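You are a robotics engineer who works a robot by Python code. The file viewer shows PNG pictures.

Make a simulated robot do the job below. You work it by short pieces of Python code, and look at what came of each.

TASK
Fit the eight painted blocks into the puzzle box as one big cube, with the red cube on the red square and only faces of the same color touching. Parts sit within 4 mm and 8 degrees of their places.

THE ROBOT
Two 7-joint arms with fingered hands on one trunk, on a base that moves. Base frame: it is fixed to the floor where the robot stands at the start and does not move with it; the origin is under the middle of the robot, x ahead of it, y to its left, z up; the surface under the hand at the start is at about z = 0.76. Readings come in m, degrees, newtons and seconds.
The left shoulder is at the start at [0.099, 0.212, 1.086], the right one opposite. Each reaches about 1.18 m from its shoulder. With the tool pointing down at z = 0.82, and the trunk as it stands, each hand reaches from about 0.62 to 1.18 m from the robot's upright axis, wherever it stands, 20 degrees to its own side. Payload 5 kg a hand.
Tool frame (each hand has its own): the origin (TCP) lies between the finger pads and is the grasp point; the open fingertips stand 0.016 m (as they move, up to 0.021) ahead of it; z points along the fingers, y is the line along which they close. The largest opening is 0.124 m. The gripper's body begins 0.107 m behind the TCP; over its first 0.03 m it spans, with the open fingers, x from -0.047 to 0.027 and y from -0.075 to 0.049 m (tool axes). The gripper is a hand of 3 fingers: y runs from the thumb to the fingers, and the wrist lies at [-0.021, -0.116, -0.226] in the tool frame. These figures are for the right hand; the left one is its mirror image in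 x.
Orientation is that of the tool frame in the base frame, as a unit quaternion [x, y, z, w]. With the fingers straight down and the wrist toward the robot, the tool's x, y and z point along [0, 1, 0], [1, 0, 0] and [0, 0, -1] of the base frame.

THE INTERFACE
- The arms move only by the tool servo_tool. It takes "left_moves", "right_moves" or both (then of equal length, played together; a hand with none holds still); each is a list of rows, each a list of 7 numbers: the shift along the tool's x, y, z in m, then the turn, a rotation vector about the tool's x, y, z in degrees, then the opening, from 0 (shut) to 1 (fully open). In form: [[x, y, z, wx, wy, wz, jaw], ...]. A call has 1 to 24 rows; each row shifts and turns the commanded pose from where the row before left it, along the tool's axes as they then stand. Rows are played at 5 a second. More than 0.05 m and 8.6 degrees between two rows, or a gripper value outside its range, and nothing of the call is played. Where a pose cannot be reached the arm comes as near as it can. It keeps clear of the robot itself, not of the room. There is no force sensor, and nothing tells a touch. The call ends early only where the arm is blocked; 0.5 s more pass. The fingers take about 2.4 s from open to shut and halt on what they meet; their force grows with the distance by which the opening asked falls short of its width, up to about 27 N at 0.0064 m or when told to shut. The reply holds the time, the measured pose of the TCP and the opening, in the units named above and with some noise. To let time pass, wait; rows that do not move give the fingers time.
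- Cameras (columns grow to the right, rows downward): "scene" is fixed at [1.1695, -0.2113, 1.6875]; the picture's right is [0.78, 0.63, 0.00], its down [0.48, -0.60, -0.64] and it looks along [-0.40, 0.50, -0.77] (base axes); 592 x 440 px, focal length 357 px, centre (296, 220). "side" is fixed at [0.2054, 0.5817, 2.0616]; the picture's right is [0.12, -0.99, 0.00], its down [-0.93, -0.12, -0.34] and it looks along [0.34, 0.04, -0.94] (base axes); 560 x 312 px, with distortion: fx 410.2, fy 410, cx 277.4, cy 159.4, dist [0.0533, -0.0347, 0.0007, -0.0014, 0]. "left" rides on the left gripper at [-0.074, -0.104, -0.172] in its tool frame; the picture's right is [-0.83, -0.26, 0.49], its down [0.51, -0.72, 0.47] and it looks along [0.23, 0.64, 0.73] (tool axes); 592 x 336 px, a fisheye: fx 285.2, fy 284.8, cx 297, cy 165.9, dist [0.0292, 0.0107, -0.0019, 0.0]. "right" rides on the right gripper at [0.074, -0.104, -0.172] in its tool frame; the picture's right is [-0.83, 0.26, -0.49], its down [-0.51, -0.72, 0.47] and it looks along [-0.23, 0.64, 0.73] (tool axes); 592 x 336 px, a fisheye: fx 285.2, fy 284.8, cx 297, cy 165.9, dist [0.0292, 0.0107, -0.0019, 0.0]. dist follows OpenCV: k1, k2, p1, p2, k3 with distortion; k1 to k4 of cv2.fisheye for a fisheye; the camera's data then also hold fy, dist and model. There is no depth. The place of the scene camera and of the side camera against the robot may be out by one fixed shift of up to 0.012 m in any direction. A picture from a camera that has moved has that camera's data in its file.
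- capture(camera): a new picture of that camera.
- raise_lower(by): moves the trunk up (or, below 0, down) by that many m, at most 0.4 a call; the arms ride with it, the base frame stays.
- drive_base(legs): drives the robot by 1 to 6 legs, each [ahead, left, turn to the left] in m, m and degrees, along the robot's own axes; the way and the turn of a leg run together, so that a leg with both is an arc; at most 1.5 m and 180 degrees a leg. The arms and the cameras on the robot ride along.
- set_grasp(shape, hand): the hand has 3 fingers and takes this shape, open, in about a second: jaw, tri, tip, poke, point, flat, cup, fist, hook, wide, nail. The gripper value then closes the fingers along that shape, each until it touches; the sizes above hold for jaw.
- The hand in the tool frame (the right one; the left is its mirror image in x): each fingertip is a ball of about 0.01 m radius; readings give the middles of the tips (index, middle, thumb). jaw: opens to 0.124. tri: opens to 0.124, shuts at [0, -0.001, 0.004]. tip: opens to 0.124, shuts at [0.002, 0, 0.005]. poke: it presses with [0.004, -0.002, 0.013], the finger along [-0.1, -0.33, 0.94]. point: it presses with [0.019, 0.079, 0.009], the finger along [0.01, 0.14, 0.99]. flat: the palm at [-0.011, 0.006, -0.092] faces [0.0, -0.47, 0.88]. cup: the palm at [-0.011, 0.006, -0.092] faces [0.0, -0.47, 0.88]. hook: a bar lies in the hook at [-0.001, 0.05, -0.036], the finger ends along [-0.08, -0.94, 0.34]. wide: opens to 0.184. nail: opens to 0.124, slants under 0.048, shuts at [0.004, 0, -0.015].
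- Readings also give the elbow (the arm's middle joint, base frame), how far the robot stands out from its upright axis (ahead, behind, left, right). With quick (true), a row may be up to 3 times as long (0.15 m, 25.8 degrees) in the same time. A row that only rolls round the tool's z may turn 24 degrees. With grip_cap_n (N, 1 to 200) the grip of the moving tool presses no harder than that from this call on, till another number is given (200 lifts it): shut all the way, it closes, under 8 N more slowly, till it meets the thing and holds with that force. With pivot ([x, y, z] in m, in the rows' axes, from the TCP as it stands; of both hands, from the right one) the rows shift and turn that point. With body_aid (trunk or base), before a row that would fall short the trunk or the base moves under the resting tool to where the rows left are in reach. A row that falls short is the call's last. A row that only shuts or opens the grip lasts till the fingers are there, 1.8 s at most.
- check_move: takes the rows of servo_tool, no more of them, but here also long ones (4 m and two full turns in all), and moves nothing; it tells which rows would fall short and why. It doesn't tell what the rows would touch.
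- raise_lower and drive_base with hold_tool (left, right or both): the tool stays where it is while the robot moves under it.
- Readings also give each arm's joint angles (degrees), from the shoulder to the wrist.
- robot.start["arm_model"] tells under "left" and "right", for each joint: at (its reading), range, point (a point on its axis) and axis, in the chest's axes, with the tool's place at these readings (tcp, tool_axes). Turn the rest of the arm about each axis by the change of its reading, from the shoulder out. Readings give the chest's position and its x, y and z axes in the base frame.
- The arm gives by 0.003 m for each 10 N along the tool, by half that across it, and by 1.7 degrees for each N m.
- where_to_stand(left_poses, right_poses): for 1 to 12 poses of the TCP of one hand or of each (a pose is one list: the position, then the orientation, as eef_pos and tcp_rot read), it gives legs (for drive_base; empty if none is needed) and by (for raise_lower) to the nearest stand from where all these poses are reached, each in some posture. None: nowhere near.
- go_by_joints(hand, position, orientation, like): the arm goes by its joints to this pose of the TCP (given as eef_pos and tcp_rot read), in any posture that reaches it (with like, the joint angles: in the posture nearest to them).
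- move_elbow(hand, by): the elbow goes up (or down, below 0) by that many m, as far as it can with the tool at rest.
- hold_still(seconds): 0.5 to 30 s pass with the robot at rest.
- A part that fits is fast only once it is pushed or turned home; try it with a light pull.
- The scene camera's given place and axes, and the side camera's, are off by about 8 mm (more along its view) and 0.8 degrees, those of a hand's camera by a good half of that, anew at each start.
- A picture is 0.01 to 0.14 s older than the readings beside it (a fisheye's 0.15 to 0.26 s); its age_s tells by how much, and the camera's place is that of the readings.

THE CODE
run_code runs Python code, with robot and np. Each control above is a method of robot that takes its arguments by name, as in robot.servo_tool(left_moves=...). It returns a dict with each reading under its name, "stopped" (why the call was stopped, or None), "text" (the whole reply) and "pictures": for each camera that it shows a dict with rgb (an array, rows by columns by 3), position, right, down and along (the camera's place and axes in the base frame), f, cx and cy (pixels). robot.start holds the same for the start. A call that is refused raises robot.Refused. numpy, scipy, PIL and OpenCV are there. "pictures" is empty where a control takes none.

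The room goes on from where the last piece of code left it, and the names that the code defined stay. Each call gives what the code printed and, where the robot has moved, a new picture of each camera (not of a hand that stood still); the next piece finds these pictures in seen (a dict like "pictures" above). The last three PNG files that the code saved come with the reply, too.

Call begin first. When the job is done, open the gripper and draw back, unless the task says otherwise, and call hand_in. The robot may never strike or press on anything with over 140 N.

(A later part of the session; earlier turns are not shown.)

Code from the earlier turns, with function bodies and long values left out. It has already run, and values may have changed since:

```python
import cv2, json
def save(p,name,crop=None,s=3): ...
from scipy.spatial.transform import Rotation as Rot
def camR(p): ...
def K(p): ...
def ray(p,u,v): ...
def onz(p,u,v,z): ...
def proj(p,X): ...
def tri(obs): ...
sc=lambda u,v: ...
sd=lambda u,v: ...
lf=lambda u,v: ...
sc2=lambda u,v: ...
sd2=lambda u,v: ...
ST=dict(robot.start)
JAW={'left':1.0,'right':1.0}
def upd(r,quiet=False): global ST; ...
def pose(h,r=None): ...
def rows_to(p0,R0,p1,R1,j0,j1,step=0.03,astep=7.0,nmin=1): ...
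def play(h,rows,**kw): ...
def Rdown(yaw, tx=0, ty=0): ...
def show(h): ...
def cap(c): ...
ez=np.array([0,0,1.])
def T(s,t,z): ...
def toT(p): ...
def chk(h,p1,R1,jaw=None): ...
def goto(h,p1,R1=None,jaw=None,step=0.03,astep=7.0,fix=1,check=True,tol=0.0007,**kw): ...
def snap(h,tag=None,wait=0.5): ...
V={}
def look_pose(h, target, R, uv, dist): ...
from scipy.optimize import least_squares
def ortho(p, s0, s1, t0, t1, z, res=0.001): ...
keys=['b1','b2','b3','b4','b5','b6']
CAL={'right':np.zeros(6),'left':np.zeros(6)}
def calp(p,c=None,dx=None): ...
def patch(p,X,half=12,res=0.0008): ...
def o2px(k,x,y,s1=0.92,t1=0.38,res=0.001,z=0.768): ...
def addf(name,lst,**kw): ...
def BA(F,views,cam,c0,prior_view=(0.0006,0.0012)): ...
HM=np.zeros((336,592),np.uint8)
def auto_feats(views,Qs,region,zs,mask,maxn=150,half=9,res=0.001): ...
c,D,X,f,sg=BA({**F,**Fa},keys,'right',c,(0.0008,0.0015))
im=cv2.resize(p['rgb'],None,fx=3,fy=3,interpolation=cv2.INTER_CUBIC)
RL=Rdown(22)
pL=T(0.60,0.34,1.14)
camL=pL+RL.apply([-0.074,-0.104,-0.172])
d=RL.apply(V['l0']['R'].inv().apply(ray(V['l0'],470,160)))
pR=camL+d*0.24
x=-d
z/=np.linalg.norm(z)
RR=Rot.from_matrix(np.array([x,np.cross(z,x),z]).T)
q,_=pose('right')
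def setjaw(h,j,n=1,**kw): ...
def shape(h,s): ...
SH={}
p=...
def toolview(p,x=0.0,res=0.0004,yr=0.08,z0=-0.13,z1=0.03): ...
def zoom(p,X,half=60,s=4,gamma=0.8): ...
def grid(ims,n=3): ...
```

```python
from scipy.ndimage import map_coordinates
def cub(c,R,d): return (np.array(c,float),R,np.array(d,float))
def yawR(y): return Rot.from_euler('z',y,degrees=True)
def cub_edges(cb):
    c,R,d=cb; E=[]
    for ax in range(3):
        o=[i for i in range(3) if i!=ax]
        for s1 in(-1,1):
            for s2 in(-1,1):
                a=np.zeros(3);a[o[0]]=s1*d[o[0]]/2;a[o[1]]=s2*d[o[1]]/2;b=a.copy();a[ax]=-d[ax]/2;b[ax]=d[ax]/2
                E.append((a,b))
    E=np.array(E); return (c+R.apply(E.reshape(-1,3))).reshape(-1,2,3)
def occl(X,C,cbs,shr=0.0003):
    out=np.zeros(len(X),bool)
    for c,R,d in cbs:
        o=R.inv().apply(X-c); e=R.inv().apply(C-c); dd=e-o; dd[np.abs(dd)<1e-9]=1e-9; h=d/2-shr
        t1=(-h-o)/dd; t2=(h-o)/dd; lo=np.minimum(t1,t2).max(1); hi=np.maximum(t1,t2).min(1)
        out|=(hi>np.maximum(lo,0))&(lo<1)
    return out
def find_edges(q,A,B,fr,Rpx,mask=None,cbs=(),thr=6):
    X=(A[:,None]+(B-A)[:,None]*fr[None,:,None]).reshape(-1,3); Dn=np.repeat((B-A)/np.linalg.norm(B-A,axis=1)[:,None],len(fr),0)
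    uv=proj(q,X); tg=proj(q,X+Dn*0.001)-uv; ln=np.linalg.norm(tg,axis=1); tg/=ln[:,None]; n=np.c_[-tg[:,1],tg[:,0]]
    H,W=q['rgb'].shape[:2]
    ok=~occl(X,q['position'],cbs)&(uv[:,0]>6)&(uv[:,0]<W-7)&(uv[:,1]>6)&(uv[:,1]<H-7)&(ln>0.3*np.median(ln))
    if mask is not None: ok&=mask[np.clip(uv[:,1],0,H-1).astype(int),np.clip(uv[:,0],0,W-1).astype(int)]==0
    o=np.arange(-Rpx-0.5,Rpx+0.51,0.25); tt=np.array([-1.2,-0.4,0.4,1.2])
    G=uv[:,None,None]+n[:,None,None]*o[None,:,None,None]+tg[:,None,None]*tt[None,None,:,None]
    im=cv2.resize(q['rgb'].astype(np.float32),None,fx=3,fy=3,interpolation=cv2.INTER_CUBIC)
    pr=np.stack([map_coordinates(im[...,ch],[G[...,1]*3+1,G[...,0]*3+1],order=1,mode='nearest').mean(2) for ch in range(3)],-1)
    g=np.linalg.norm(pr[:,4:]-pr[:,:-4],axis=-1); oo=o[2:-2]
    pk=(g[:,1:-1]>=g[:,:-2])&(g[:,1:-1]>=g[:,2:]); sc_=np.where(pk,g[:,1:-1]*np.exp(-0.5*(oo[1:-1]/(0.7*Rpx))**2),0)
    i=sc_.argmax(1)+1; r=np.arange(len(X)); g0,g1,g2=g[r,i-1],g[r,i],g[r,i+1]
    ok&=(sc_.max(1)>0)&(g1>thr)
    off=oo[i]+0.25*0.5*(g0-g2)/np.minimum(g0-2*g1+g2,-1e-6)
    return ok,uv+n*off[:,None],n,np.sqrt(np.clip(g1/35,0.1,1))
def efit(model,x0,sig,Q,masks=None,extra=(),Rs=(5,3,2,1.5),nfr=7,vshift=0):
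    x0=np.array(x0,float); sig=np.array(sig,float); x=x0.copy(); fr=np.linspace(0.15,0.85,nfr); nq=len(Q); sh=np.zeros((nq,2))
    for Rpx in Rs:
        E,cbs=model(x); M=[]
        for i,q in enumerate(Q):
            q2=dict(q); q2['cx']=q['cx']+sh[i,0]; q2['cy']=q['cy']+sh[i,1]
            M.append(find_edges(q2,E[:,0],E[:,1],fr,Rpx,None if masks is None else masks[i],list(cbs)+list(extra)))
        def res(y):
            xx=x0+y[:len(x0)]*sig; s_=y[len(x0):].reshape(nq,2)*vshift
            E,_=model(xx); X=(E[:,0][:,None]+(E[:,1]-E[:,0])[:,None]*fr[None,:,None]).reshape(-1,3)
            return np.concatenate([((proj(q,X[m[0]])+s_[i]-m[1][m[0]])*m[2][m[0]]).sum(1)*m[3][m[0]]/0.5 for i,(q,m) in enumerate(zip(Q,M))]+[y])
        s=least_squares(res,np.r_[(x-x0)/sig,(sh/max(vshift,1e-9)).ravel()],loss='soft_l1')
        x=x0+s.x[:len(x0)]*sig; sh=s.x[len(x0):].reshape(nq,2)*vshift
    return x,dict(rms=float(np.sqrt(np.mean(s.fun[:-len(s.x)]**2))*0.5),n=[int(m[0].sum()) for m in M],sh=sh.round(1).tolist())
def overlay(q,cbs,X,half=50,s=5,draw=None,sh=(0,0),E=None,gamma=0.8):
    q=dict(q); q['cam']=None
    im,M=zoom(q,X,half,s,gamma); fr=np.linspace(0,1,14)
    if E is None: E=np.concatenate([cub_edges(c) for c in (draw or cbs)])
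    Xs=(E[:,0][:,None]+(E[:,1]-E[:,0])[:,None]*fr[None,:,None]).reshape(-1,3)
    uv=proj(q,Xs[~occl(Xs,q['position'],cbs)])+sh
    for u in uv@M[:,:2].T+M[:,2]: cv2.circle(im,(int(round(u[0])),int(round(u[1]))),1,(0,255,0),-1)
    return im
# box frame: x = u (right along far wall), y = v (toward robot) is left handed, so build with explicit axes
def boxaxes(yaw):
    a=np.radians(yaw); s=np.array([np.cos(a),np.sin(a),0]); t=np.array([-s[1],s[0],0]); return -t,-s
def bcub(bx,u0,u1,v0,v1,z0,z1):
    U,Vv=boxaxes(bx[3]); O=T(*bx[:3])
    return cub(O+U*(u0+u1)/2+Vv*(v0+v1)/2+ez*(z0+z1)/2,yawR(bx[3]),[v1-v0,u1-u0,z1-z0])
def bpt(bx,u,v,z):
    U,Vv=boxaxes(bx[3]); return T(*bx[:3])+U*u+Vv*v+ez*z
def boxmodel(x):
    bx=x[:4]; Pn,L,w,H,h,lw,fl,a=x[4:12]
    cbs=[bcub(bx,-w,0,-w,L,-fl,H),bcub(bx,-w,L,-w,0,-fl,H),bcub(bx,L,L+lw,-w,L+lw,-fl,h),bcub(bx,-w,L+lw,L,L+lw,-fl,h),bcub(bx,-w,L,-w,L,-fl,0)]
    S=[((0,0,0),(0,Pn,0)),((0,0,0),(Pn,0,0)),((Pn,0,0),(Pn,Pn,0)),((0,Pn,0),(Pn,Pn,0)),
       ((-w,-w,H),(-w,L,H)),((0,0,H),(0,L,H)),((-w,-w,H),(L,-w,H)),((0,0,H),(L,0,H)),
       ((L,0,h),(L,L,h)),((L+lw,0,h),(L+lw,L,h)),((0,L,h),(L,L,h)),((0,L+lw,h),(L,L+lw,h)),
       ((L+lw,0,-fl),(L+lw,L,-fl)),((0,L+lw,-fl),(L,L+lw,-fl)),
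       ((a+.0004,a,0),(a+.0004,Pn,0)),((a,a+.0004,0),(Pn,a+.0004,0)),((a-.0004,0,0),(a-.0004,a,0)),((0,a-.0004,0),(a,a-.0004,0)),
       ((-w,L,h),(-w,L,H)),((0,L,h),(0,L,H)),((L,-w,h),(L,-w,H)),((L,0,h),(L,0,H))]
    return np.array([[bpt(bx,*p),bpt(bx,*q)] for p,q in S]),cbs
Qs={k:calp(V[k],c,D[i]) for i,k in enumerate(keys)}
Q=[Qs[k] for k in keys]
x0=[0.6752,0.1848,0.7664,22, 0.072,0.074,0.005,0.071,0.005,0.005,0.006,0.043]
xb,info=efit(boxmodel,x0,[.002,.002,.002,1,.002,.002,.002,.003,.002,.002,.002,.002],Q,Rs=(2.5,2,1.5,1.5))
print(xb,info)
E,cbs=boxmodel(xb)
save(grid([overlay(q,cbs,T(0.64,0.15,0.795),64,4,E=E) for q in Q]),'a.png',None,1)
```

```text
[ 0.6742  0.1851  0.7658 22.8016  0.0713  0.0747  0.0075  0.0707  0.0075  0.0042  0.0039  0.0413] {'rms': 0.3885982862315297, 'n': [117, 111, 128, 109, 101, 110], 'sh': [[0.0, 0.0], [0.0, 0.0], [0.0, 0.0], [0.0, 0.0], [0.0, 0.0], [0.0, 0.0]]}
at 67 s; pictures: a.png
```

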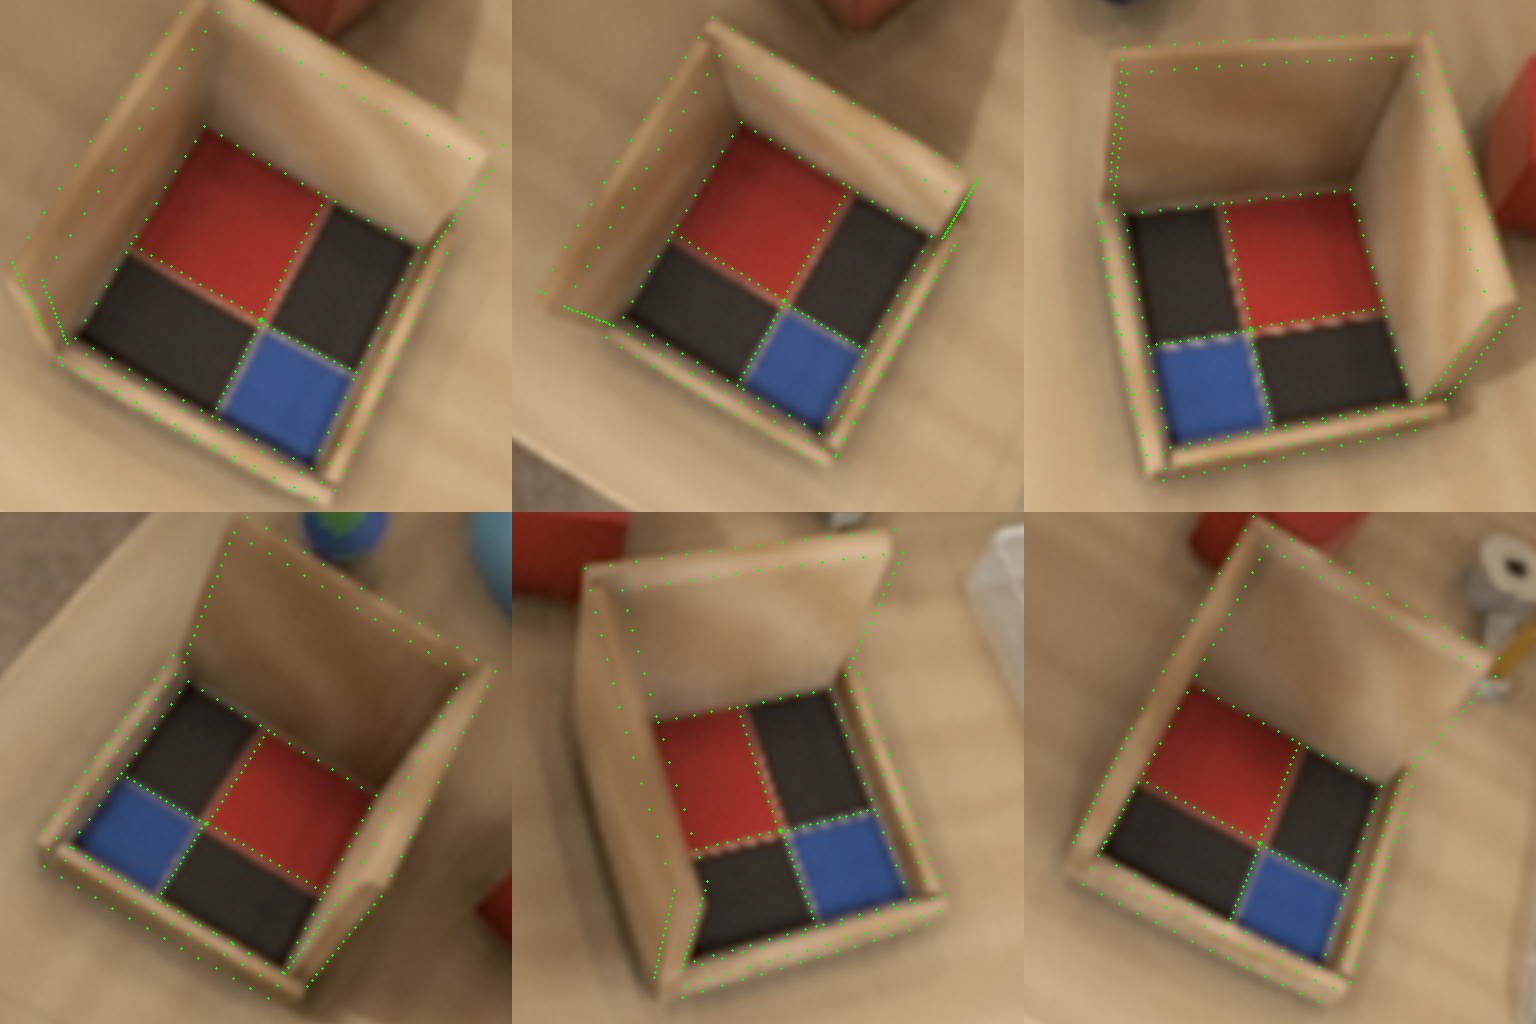

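```python
def blockmodel(x):
    # s,t,zbottom,yaw,dx,dy,dz
    cb=cub(T(x[0],x[1],x[2]+x[6]/2),yawR(x[3]),x[4:7]); return cub_edges(cb),[cb]
boxc=boxmodel(xb)[1]
def fitblock(x0,Q,sig,masks,extra=(),Rs=(6,4,3,2,1.5),vshift=0):
    return efit(blockmodel,x0,sig,Q,masks,extra,Rs,vshift=vshift)
sg0=[.005,.005,.002,10,.002,.002,.002]
init={'R':([0.745,0.182,0.76,5,.043,.043,.043],keys),'RB1':([0.850,0.172,0.76,42,.029,.043,.043],['b1','b2','b5','b6']),'BB1':([0.838,0.318,0.76,22,.043,.029,.029],['b1','b3','b5','b6'])}
ims=[];BL={}
for n,(x0,ks) in init.items():
    Qn=[Qs[k] for k in ks]
    x,info=fitblock(x0,Qn,sg0,[HM]*len(ks),boxc); BL[n]=x; print(n,x,info)
    cb=blockmodel(x)[1]
    ims+=[overlay(q,cb+boxc,cb[0][0],36,5,draw=cb) for q in Qn[:4]]
save(grid(ims,4),'a.png',None,1)
```

```text
R [0.7463 0.1847 0.7528 4.8733 0.0414 0.0416 0.047 ] {'rms': 0.30836071487277184, 'n': [53, 52, 56, 63, 49, 42], 'sh': [[0.0, 0.0], [0.0, 0.0], [0.0, 0.0], [0.0, 0.0], [0.0, 0.0], [0.0, 0.0]]}
RB1 [ 0.8501  0.1786  0.7578 51.5301  0.0257  0.0415  0.0428] {'rms': 0.2719823839593708, 'n': [61, 60, 62, 56], 'sh': [[0.0, 0.0], [0.0, 0.0], [0.0, 0.0], [0.0, 0.0]]}
BB1 [ 0.8381  0.3188  0.7593 19.8442  0.0402  0.0272  0.0276] {'rms': 0.26428352326242854, 'n': [60, 62, 60, 60], 'sh': [[0.0, 0.0], [0.0, 0.0], [0.0, 0.0], [0.0, 0.0]]}
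at 67 s; pictures: a.png
```

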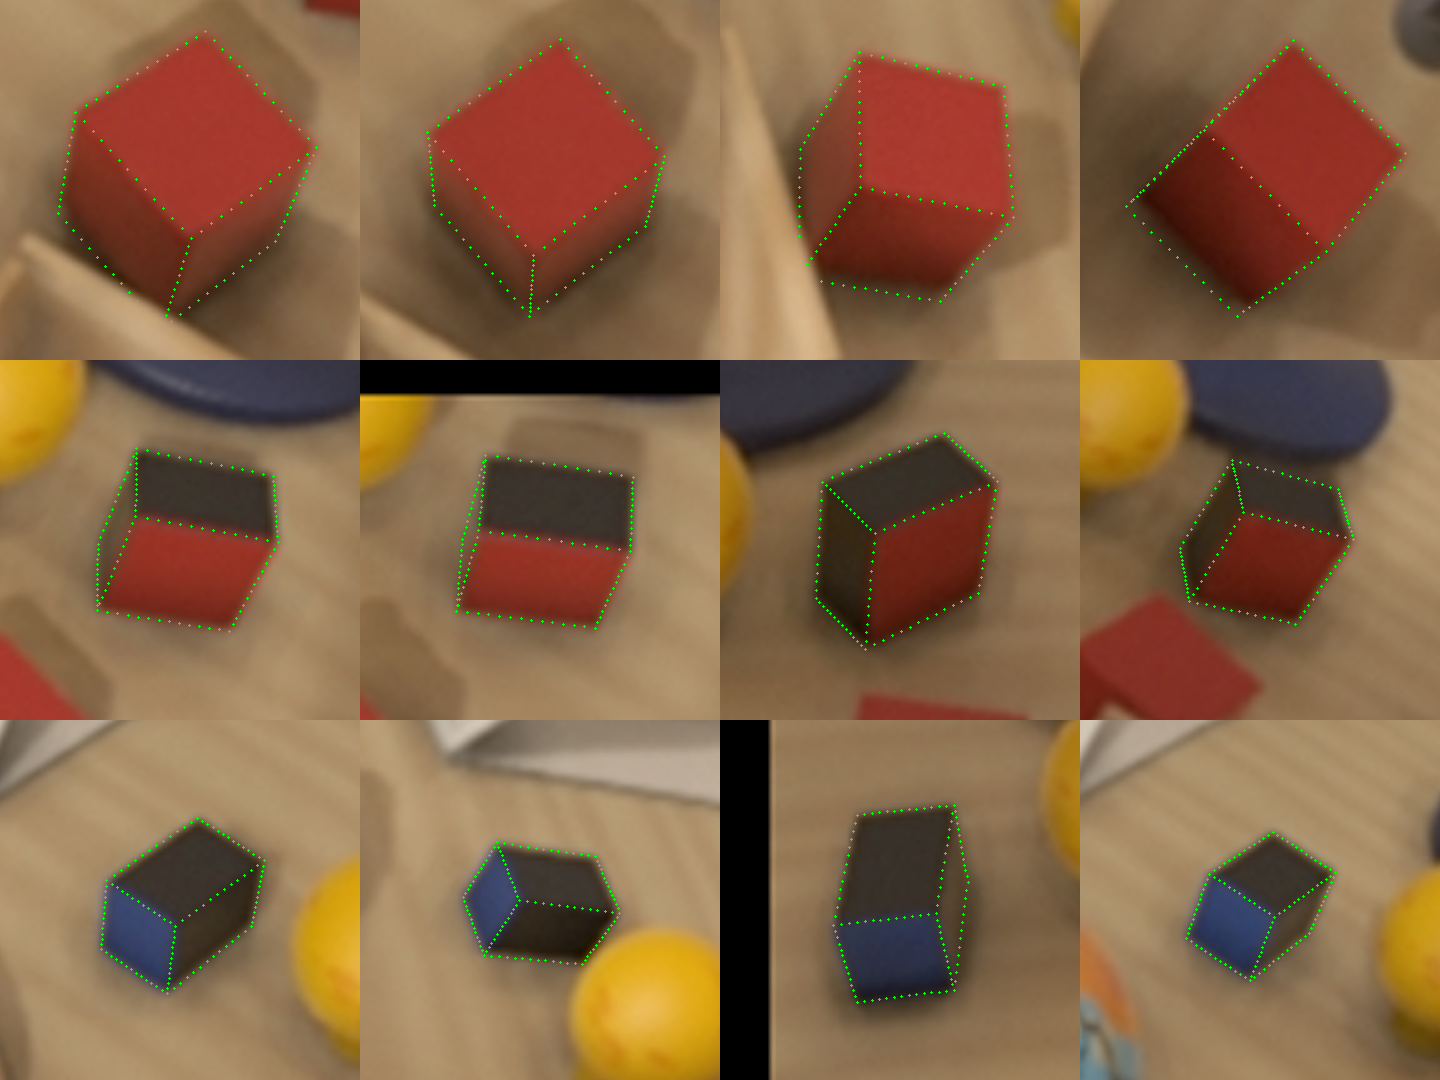

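```python
A_,B_=0.042,0.028
goto('left',T(0.50,0.62,1.16),Rdown(22),fix=0)
shape('right','tip'); setjaw('right',0.5)
goto('right',T(0.60,0.10,1.08),Rdown(60),fix=0)
goto('right',T(0.70,0.10,0.90),Rdown(112.8),fix=0); show('right')
TS=[]
for i,dv in enumerate([(0,0,0),(0.01,0,0),(-0.01,0,0),(0,0.01,0),(0,-0.01,0),(0,0,-0.01),(0,0,0),(0.003,0,0)]):
    dv=np.array(dv,float)
    play('right',[[*dv,0,0,0,0.5],[*(-dv),0,0,0,0.5]]); r0=pose('right')[0]
    p=snap('right',None,0.6); TS.append(p)
    g0=cv2.cvtColor(TS[0]['rgb'],cv2.COLOR_RGB2GRAY).astype(np.float32); g1=cv2.cvtColor(p['rgb'],cv2.COLOR_RGB2GRAY).astype(np.float32)
    Wm=np.eye(2,3,dtype=np.float32); _,Wm=cv2.findTransformECC(g0[60:260,100:280],g1[60:260,100:280],Wm,cv2.MOTION_TRANSLATION)
    X=bpt(xb,0.04,0.04,0)
    print(dv,toT(r0),toT(p['tcp']),toT(p['position']),'true shift px',Wm[:,2].round(2),'pred',(proj(p,X)-proj(TS[0],X)).round(2), ST['right_tcp_rot'])
```

```text
right [0.6105 0.3542 0.9007] y [-0.39   0.921  0.   ] z [ 0.  0. -1.] w 0.0622 q [126.7, 28.8, -85.1, 75.0, 115.9, -69.1, -48.5] elb [0.476, -0.1406, 1.0885]
[0. 0. 0.] [0.6981 0.0995 0.9012] [0.6982 0.0996 0.9009] [ 0.6283 -0.006   1.0722] true shift px [0. 0.] pred [[0. 0.]] [-0.197, 0.98, 0.0, 0.001]
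[0.01 0.   0.  ] [0.7013 0.099  0.9001] [0.7007 0.0988 0.9005] [ 0.6278 -0.006   1.0723] true shift px [-0.66 -0.88] pred [[0.65 0.84]] [-0.197, 0.98, 0.0, 0.001]
[-0.01  0.    0.  ] [0.701 0.099 0.9  ] [0.7012 0.0989 0.9004] [ 0.6282 -0.0059  1.0721] true shift px [-0.88 -1.03] pred [[0.25 0.66]] [-0.197, 0.98, 0.0, 0.001]
[0.   0.01 0.  ] [0.7012 0.0987 0.9005] [0.7012 0.0987 0.9005] [ 0.6283 -0.0061  1.0722] true shift px [-0.82 -1.39] pred [[0.31 0.51]] [-0.197, 0.98, 0.0, 0.001]
[ 0.   -0.01  0.  ] [0.7    0.0997 0.9008] [0.7    0.1001 0.9008] [ 0.63   -0.0055  1.0726] true shift px [-1.52 -0.47] pred [[-1.14 -0.2 ]] [-0.197, 0.98, 0.0, 0.001]
[ 0.    0.   -0.01] [0.7016 0.1001 0.8995] [0.7013 0.1001 0.8997] [ 0.6299 -0.0048  1.0723] true shift px [-1.48  0.56] pred [[-1.62  0.34]] [-0.197, 0.98, 0.0, 0.001]
[0. 0. 0.] [0.7013 0.1001 0.8997] [0.7013 0.1001 0.8998] [ 0.6299 -0.0048  1.0723] true shift px [-1.5   0.54] pred [[-1.65  0.33]] [-0.197, 0.98, 0.0, 0.001]
[0.003 0.    0.   ] [0.7002 0.1019 0.9017] [0.7    0.102  0.9018] [ 0.6277 -0.004   1.072 ] true shift px [-0.86  0.83] pred [[-0.12  1.65]] [-0.197, 0.98, 0.0, 0.001]
at 89 s; pictures: scene, right, left, side
```

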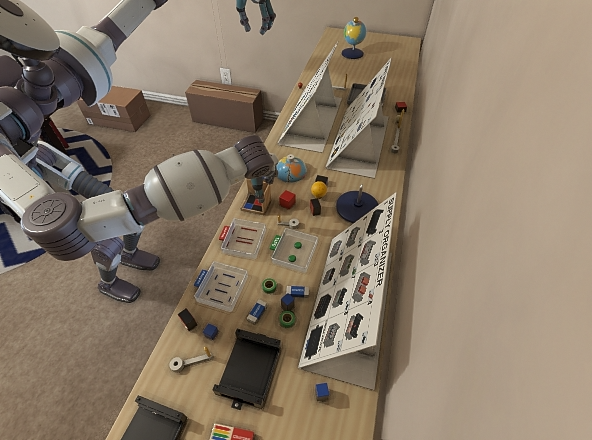

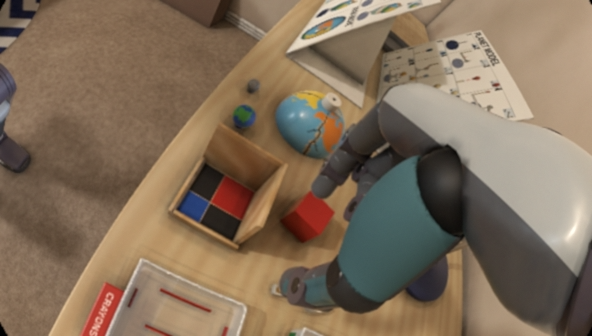

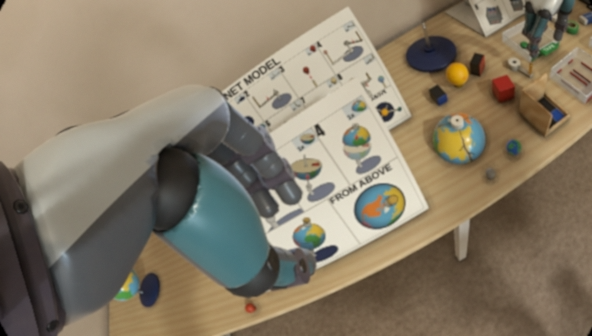

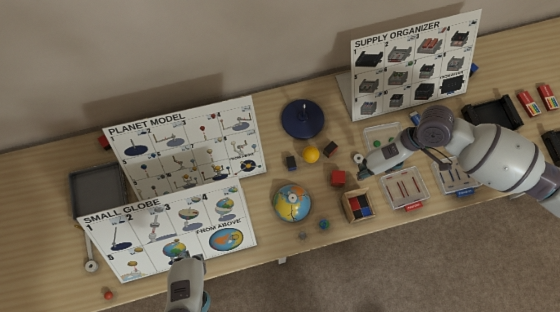

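```python
def handpts(p,R,h='right',w=0.06):
    sx=1 if h=='right' else -1
    pts=np.array([[0,w/2+0.025,0.016],[0,-w/2-0.025,0.016],[-0.037,0.06,-0.05],[0.031,0.06,-0.05],[0.031,-0.075,-0.07],[-0.037,-0.075,-0.07],[0.09,-0.104,-0.172],[0.074,-0.104,-0.15],[0.04,-0.116,-0.226],[-0.08,-0.116,-0.226],[-0.021,-0.17,-0.2]])*[sx,1,1]
    return p+R.apply(pts)
CV={}
for k,(cam,yaw,ty) in {'c1':(bpt(xb,0.04,0.04,0.165),112,55),'c2':(bpt(xb,0.10,0.10,0.15),112,50),'c3':(bpt(xb,0.0,0.0,0.175),112,55)}.items():
    for sgn in (1,-1):
        R=Rdown(yaw,0,sgn*ty)
        if R.apply([1,0,0])[2]<0: break
    p=cam-R.apply([0.074,-0.104,-0.172]); CV[k]=(p,R)
    q=dict(V['b1']); M=R*V['b1']['R'].inv(); q['position']=cam
    for n in('right','down','along'): q[n]=M.apply(q[n])
    print(k,toT(p),proj(q,[bpt(xb,0,0,0),bpt(xb,.075,.075,0),bpt(xb,0,.075,.07),bpt(xb,.075,0,.07)]).round(0).tolist(),handpts(p,R)[:,2].round(3),chk('right',p,R)[:200])
```

```text
c1 [0.8181 0.2485 0.8927] [[2.0, 113.0], [-219.0, 102.0], [-36.0, -96.0], [-72.0, 312.0]] [0.884 0.884 0.952 0.896 0.907 0.963 0.918 0.918 0.99  1.088 1.025] every row is in reach
right fingertips at the last pose, as now bent (base frame): [[0.655, 0.574, 0.89], [0.632, 0.517, 0.935], [0.685, 0.498, 0.89]]
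c2 [0.755  0.1877 0.8619] [[149.0, 140.0], [-12.0, 134.0], [186.0, 17.0], [172.0, 265.0]] [0.852 0.852 0.922 0.87  0.883 0.935 0.904 0.902 0.977 1.068 1.007] every row is in reach
right fingertips at the last pose, as now bent (base frame): [[0.619, 0.494, 0.858], [0.6, 0.439, 0.907], [0.649, 0.418, 0.859]]
c3 [0.8576 0.2891 0.9027] [[-110.0, 106.0], [-319.0, 102.0], [-210.0, -142.0], [-242.0, 344.0]] [0.894 0.894 0.962 0.906 0.917 0.973 0.928 0.928 1.    1.098 1.035] every row is in reach
right fingertips at the last pose, as now bent (base frame): [[0.677, 0.627, 0.9], [0.654, 0.57, 0.945], [0.707, 0.55, 0.9]]
at 89 s; pictures: scene, side
```

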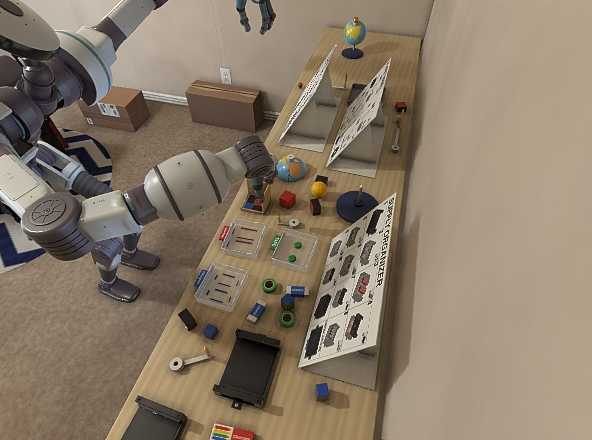

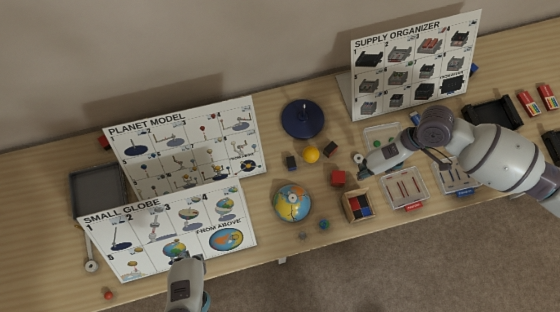

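```python
def vcam(h,p,R):
    b=V['b1'] if h=='right' else V['l0']; sx=1 if h=='right' else -1
    q=dict(b); M=R*b['R'].inv(); q['position']=p+R.apply([0.074*sx,-0.104,-0.172])
    for n in('right','down','along'): q[n]=M.apply(q[n])
    return q
def bestview(cam,yaws,pts,h='right'):
    best=None; sx=1 if h=='right' else -1
    for yaw in yaws:
        for tx in range(-30,31,10):
            for ty in range(-60,61,5):
                R=Rdown(yaw,tx,ty); p=cam-R.apply([0.074*sx,-0.104,-0.172]); uv=proj(vcam(h,p,R),pts)
                if h=='left': uv[:,0]=592-uv[:,0]
                if uv[:,0].min()<25 or uv[:,0].max()>270 or uv[:,1].min()<15 or uv[:,1].max()>320: continue
                m=handpts(p,R,h)[:,2].min()
                if best is None or m>best[0]: best=(m,yaw,tx,ty,p,R)
    return best
pts=[bpt(xb,0,0,0),bpt(xb,.08,.08,0),bpt(xb,0,.08,0),bpt(xb,.08,0,0),bpt(xb,0,0,.07)]
for k,cam in {'c1':bpt(xb,0.04,0.04,0.19),'c2':bpt(xb,0.10,0.10,0.16),'c3':bpt(xb,0.005,0.005,0.20)}.items():
    b=bestview(cam,[70,90,112],pts); CV[k]=b[4:]; print(k,b[:4],toT(b[4]),chk('right',*b[4:])[:25])
```

```text
c1 (np.float64(0.7706676848319894), 70, 20, -25) [0.7755 0.092  0.8031] every row is in reach
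rig
c2 (np.float64(0.7999587373758903), 90, 0, -30) [0.7538 0.1239 0.8138] every row is in reach
rig
c3 (np.float64(0.7551962110154082), 70, 30, -20) [0.7794 0.1104 0.7957] every row is in reach
rig
at 89 s; pictures: scene, side
```

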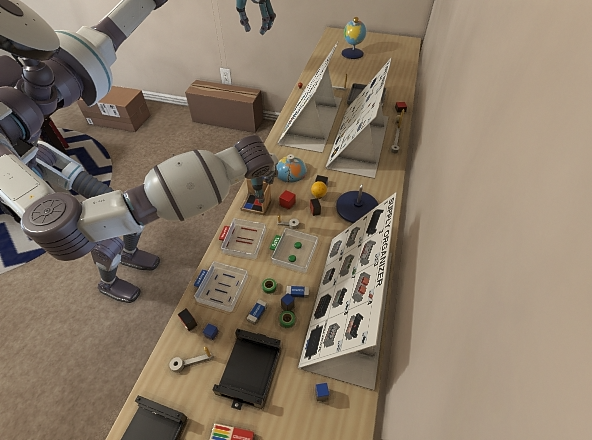

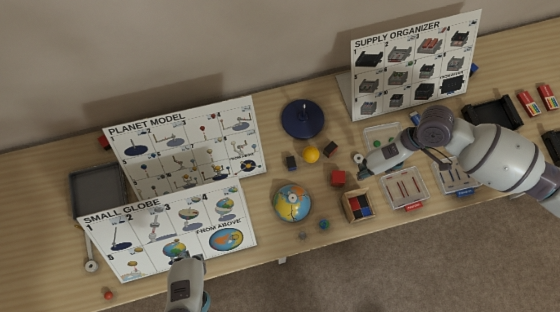

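```python
for k,(cam,yaw,tx,ty) in {'c2':(bpt(xb,0.10,0.11,0.175),112,0,-42),'c1':(bpt(xb,0.055,0.055,0.225),105,5,-28)}.items():
    R=Rdown(yaw,tx,ty); p=cam-R.apply([0.074,-0.104,-0.172])
    print(k,toT(p),proj(vcam('right',p,R),pts).round(0).tolist(),handpts(p,R)[:,2].round(3))
    assert handpts(p,R)[:,2].min()>0.835
    goto('right',p+[0,0,0.04],R,fix=0); goto('right',p,R,fix=0); snap('right',k,0.8)
    goto('right',p+[0,0,0.05],R,fix=0)
save(np.hstack([zoom(V[k],bpt(xb,.035,.035,0.02),95,4)[0] for k in('c2','c1')]),'a.png',None,1)
```

```text
c2 [0.7357 0.1875 0.8625] [[162.0, 171.0], [10.0, 182.0], [98.0, 87.0], [107.0, 262.0], [235.0, 171.0]] [0.851 0.851 0.924 0.879 0.894 0.939 0.93  0.924 1.004 1.084 1.025]
c1 [0.7764 0.2042 0.865 ] [[122.0, 182.0], [-26.0, 219.0], [38.0, 119.0], [75.0, 276.0], [160.0, 173.0]] [0.846 0.856 0.921 0.889 0.919 0.95  0.983 0.971 1.055 1.111 1.066]
at 97 s; pictures: scene, right, side, a.png
```

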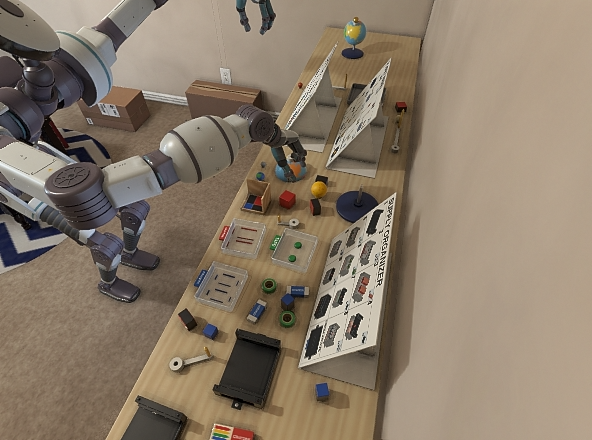

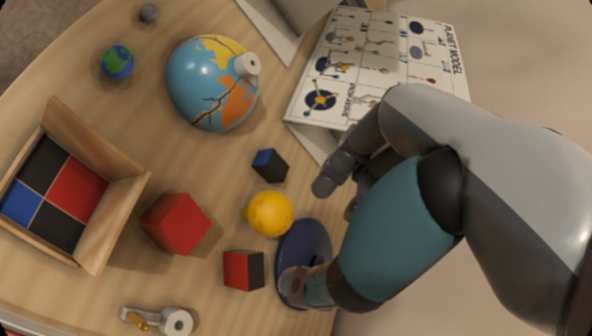

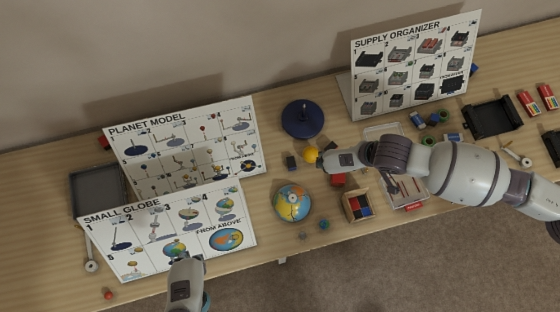

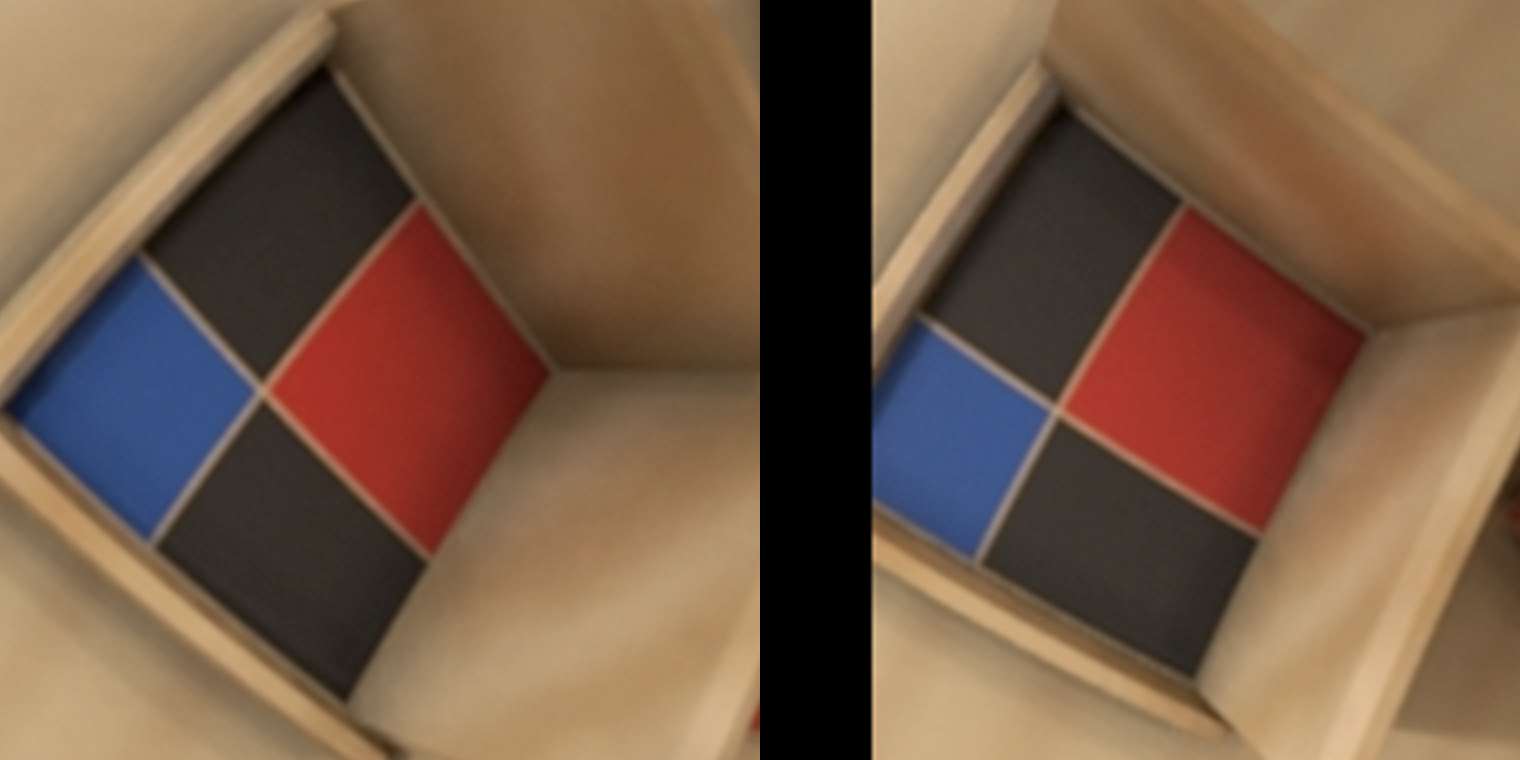

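```python
def smoothpose(p):
    # average camera place given with the picture and that from the TCP reading
    if p.get('cam') not in CAL or 'avg' in p: return p
    sx=1 if p['cam']=='right' else -1
    q=dict(p); q['position']=0.5*(np.array(p['position'])+p['tcp']+p['R'].apply([0.0736*sx,-0.1042,-0.1716])); q['avg']=1
    return q
def rect(q,bx,z,u0=-0.02,u1=0.095,v0=-0.02,v1=0.095,res=0.00025,gamma=0.8):
    U,Vv=boxaxes(bx[3]); O=T(*bx[:3]); us=np.arange(u0,u1-1e-9,res); vs=np.arange(v0,v1-1e-9,res)
    W=O+ez*z+us[None,:,None]*U+vs[:,None,None]*Vv
    uv=proj(q,W.reshape(-1,3)).reshape(len(vs),len(us),2).astype(np.float32)
    im=cv2.remap(q['rgb'],uv[...,0],uv[...,1],cv2.INTER_CUBIC)
    return np.clip(255*(im/255.)**gamma,0,255).astype(np.uint8)
def boxmodel2(x):
    bx=x[:4]; Pn,L,g,wo,H,h,lo,fl=x[4:12]
    cbs=[bcub(bx,-wo,-g,-wo,L-.001,-fl,H),bcub(bx,-wo,L-.001,-wo,-g,-fl,H),bcub(bx,L,lo,-wo,lo,-fl,h),bcub(bx,-wo,lo,L,lo,-fl,h),bcub(bx,-wo,L,-wo,L,-fl,0)]
    S=[((0,0,0),(0,Pn,0)),((0,0,0),(Pn,0,0)),((Pn,0,0),(Pn,Pn,0)),((0,Pn,0),(Pn,Pn,0)),
       ((-wo,-wo,H),(-wo,L,H)),((-g,-g,H),(-g,L,H)),((-wo,-wo,H),(L,-wo,H)),((-g,-g,H),(L,-g,H)),
       ((L,0,h),(L,L,h)),((lo,0,h),(lo,L,h)),((0,L,h),(L,L,h)),((0,lo,h),(L,lo,h))]
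    return np.array([[bpt(bx,*p),bpt(bx,*q)] for p,q in S]),cbs
Q8=[Qs[k] for k in keys]+[calp(smoothpose(V[k])) for k in('c2','c1')]
x0=[0.6742,0.1851,0.766,22.6, 0.0713,0.074,0.0013,0.0075,0.071,0.007,0.079,0.0065]
xb,info=efit(boxmodel2,x0,[.002,.002,.001,1,.002,.002,.001,.002,.003,.002,.002,.0001],Q8,Rs=(3,2,1.5,1.5),vshift=0.7,nfr=12)
print(xb,info)
Q8s=[]
for q,s_ in zip(Q8,info['sh']):
    q=dict(q); q['cx']+=s_[0]; q['cy']+=s_[1]; Q8s.append(q)
ims=[]
for z in (0,xb[9]):
  for q in (Q8s[6],Q8s[7],Q8s[2]):
    im=rect(q,xb,z)
    for val in ([0,0.0428,xb[4]] if z==0 else [xb[5],xb[10]]):
        k=int(round((val+0.02)/0.00025)); im[::8,k]=(0,255,0); im[k,::8]=(0,255,0)
    ims.append(im)
save(grid(ims),'a.png',None,1)
E,cbs=boxmodel2(xb)
save(np.hstack([overlay(q,cbs,bpt(xb,.03,.03,0.03),125,3,E=E) for q in Q8s[6:]]),'b.png',None,1)
```

```text
[ 0.674   0.1841  0.7678 22.6438  0.0711  0.0748  0.0006  0.008   0.0688  0.0078  0.0787  0.0065] {'rms': 0.36006571021198397, 'n': [130, 134, 134, 134, 107, 122, 118, 109], 'sh': [[-0.7, 0.1], [-0.4, -0.3], [-0.1, 0.3], [0.3, 0.3], [-1.7, 0.5], [-1.2, 0.0], [-0.1, 0.3], [-0.9, 0.6]]}
at 97 s; pictures: a.png, b.png
```

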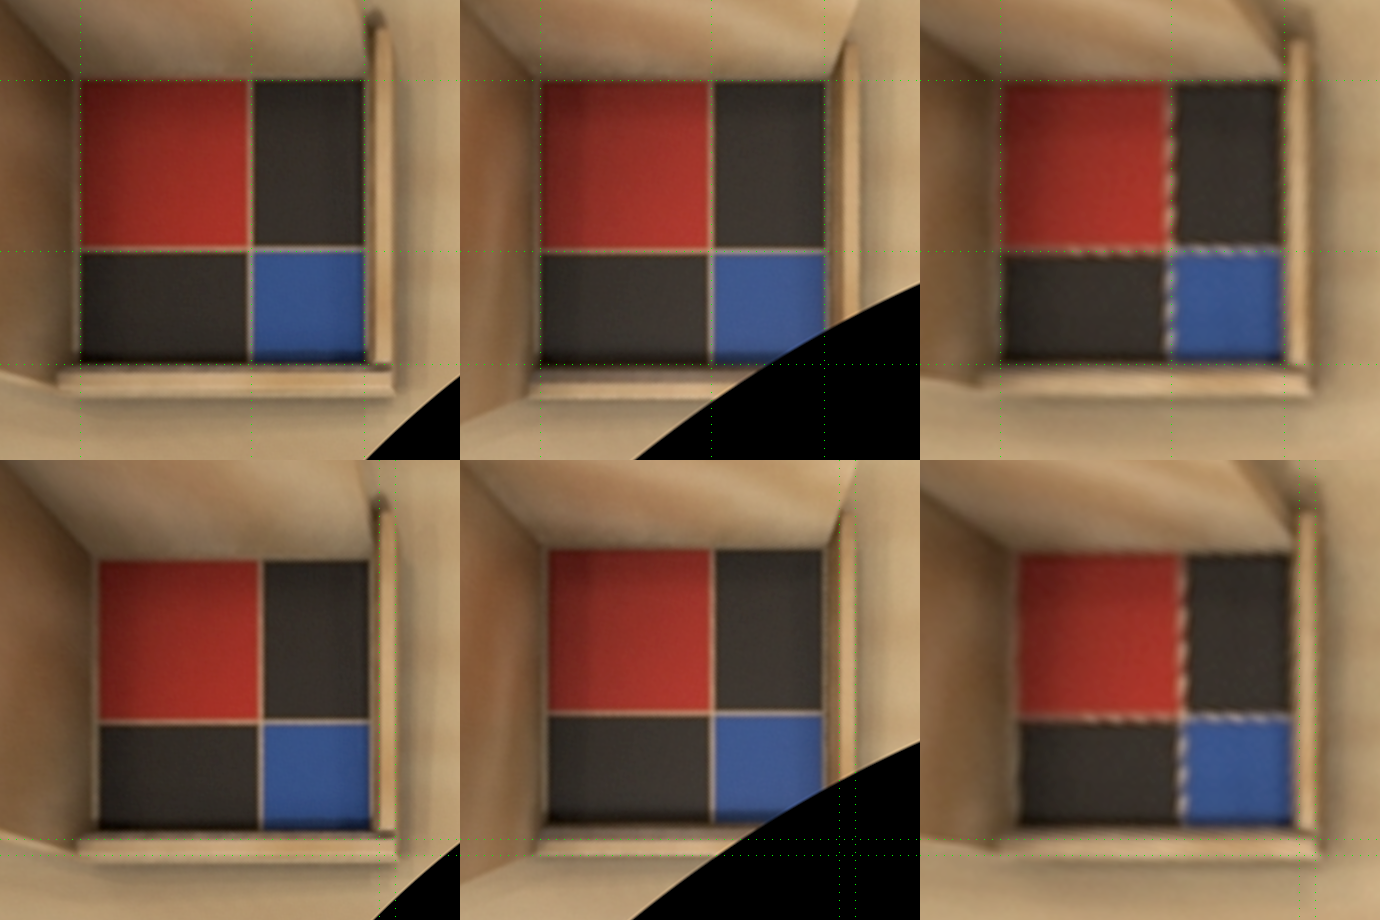

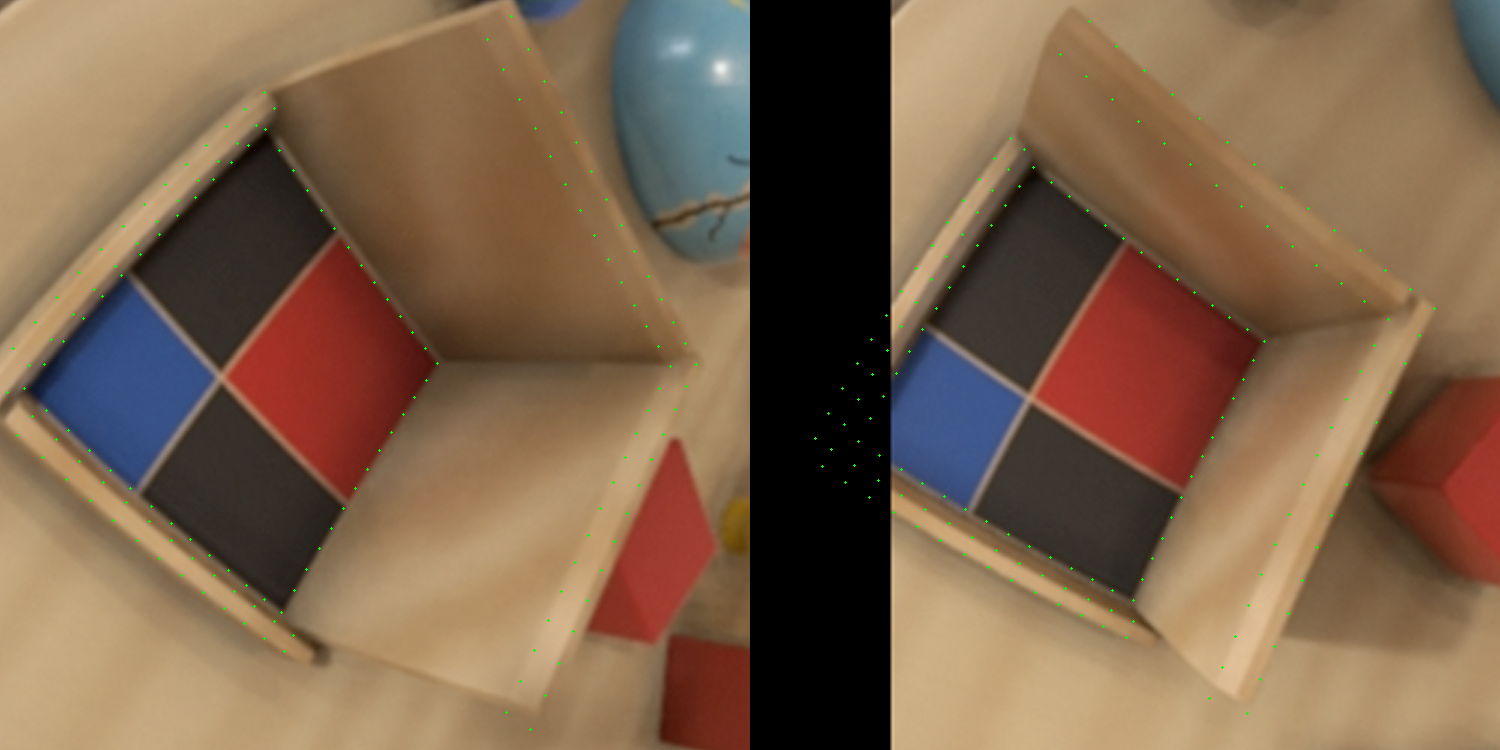

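```python
allv=[V[k] for k in keys+['c1','c2']]+TS[::3]
MNT={'right':(np.mean([p['R'].inv().apply(p['position']-p['tcp']) for p in allv],0),Rot.concatenate([p['R'].inv()*Rot.from_matrix(camR(p)) for p in allv]).mean())}
print(MNT['right'][0])
def hcam(p):
    m,Rm=MNT[p['cam']]; q=dict(p); q['position']=p['tcp']+p['R'].apply(m)
    q['right'],q['down'],q['along']=(p['R']*Rm).as_matrix().T
    return calp(q)
def handmask(p,r=0.0125):
    q=hcam(p); sx=1 if p['cam']=='right' else -1
    M=np.zeros((336,592),np.uint8)
    poly=np.array([(322,275),(333,250),(345,210),(375,175),(400,155),(377,130),(377,100),(392,80),(592,130),(592,336),(380,336),(345,315)])
    if sx<0: poly[:,0]=600-poly[:,0]
    cv2.fillPoly(M,[poly],1)
    I,Mi,Tb=p['tips']*[sx,1,1]
    ch=[[Tb,Tb+[0,-.0145,-.024],Tb+[0,-.022,-.069]],[I,I+[0,.013,-.016],I+[0.003,.021,-.05],np.array([.008,.04,-.105])]]
    if Mi[2]<-0.03: ch.append([Mi,np.array([-.013,.004,-.037]),np.array([-.015,.04,-.037])])
    else: ch.append([Mi,Mi+[0,.015,-.014],Mi+[0,.028,-.045],np.array([-.016,.04,-.105])])
    for c_ in ch:
        for a,b in zip(c_[:-1],c_[1:]):
            for f in np.linspace(0,1,6):
                X=p['tcp']+p['R'].apply((a+(b-a)*f)*[sx,1,1]); u=proj(q,X)[0]
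                cv2.circle(M,(int(u[0]),int(u[1])),int(285*r/np.linalg.norm(X-q['position']))+1,1,-1)
    return M
ZT=0.7592
DIM={'R':(A_,A_,A_),'RB1':(B_,A_,A_),'BB1':(A_,B_,B_)}
def blockfit(ps,st,yaw,dims,zb=ZT,extra=(),sig=(.004,.004,.0004,5),Rs=(5,3,2,1.5),draw='a.png',half=45):
    Q=[hcam(p) for p in ps]; Ms=[handmask(p) for p in ps]
    def model(x):
        cb=cub(T(x[0],x[1],x[2]+dims[2]/2),yawR(x[3]),np.array(dims)-0.0005); return cub_edges(cb),[cb]
    x,info=efit(model,[st[0],st[1],zb,yaw],sig,Q,Ms,extra,Rs)
    cb=model(x)[1]
    if draw: save(grid([overlay(q,cb+list(extra),cb[0][0],half,5,draw=cb) for q in Q],min(len(Q),3)),draw,None,1)
    return x,info
TIPC=np.array([0.0008,-0.0007,0.004])
def tcp_for(pt,R,h='right'): return np.array(pt)-R.apply(TIPC*([1,1,1] if h=='right' else [-1,1,1]))
boxc=boxmodel2(xb)[1]
Rg=Rdown(94.9)
goto('right',T(0.7463,0.1847,0.90),Rg,jaw=0.5,fix=0)
goto('right',tcp_for(T(0.7463,0.1847,0.83),Rg),Rg,fix=0)
p=snap('right','r1',0.6)
x,info=blockfit([p],BL['R'][:2],4.9,DIM['R'],extra=boxc); print(x,info)
im=p['rgb'].copy(); im[handmask(p)>0,1]=160; save(im,'b.png',None,2)
```

```text
[ 0.0729 -0.1044 -0.1715]
[0.7464 0.1833 0.7594 5.7795] {'rms': 0.20201334397037896, 'n': [47], 'sh': [[0.0, 0.0]]}
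at 100 s; pictures: scene, right, side, a.png, b.png
```

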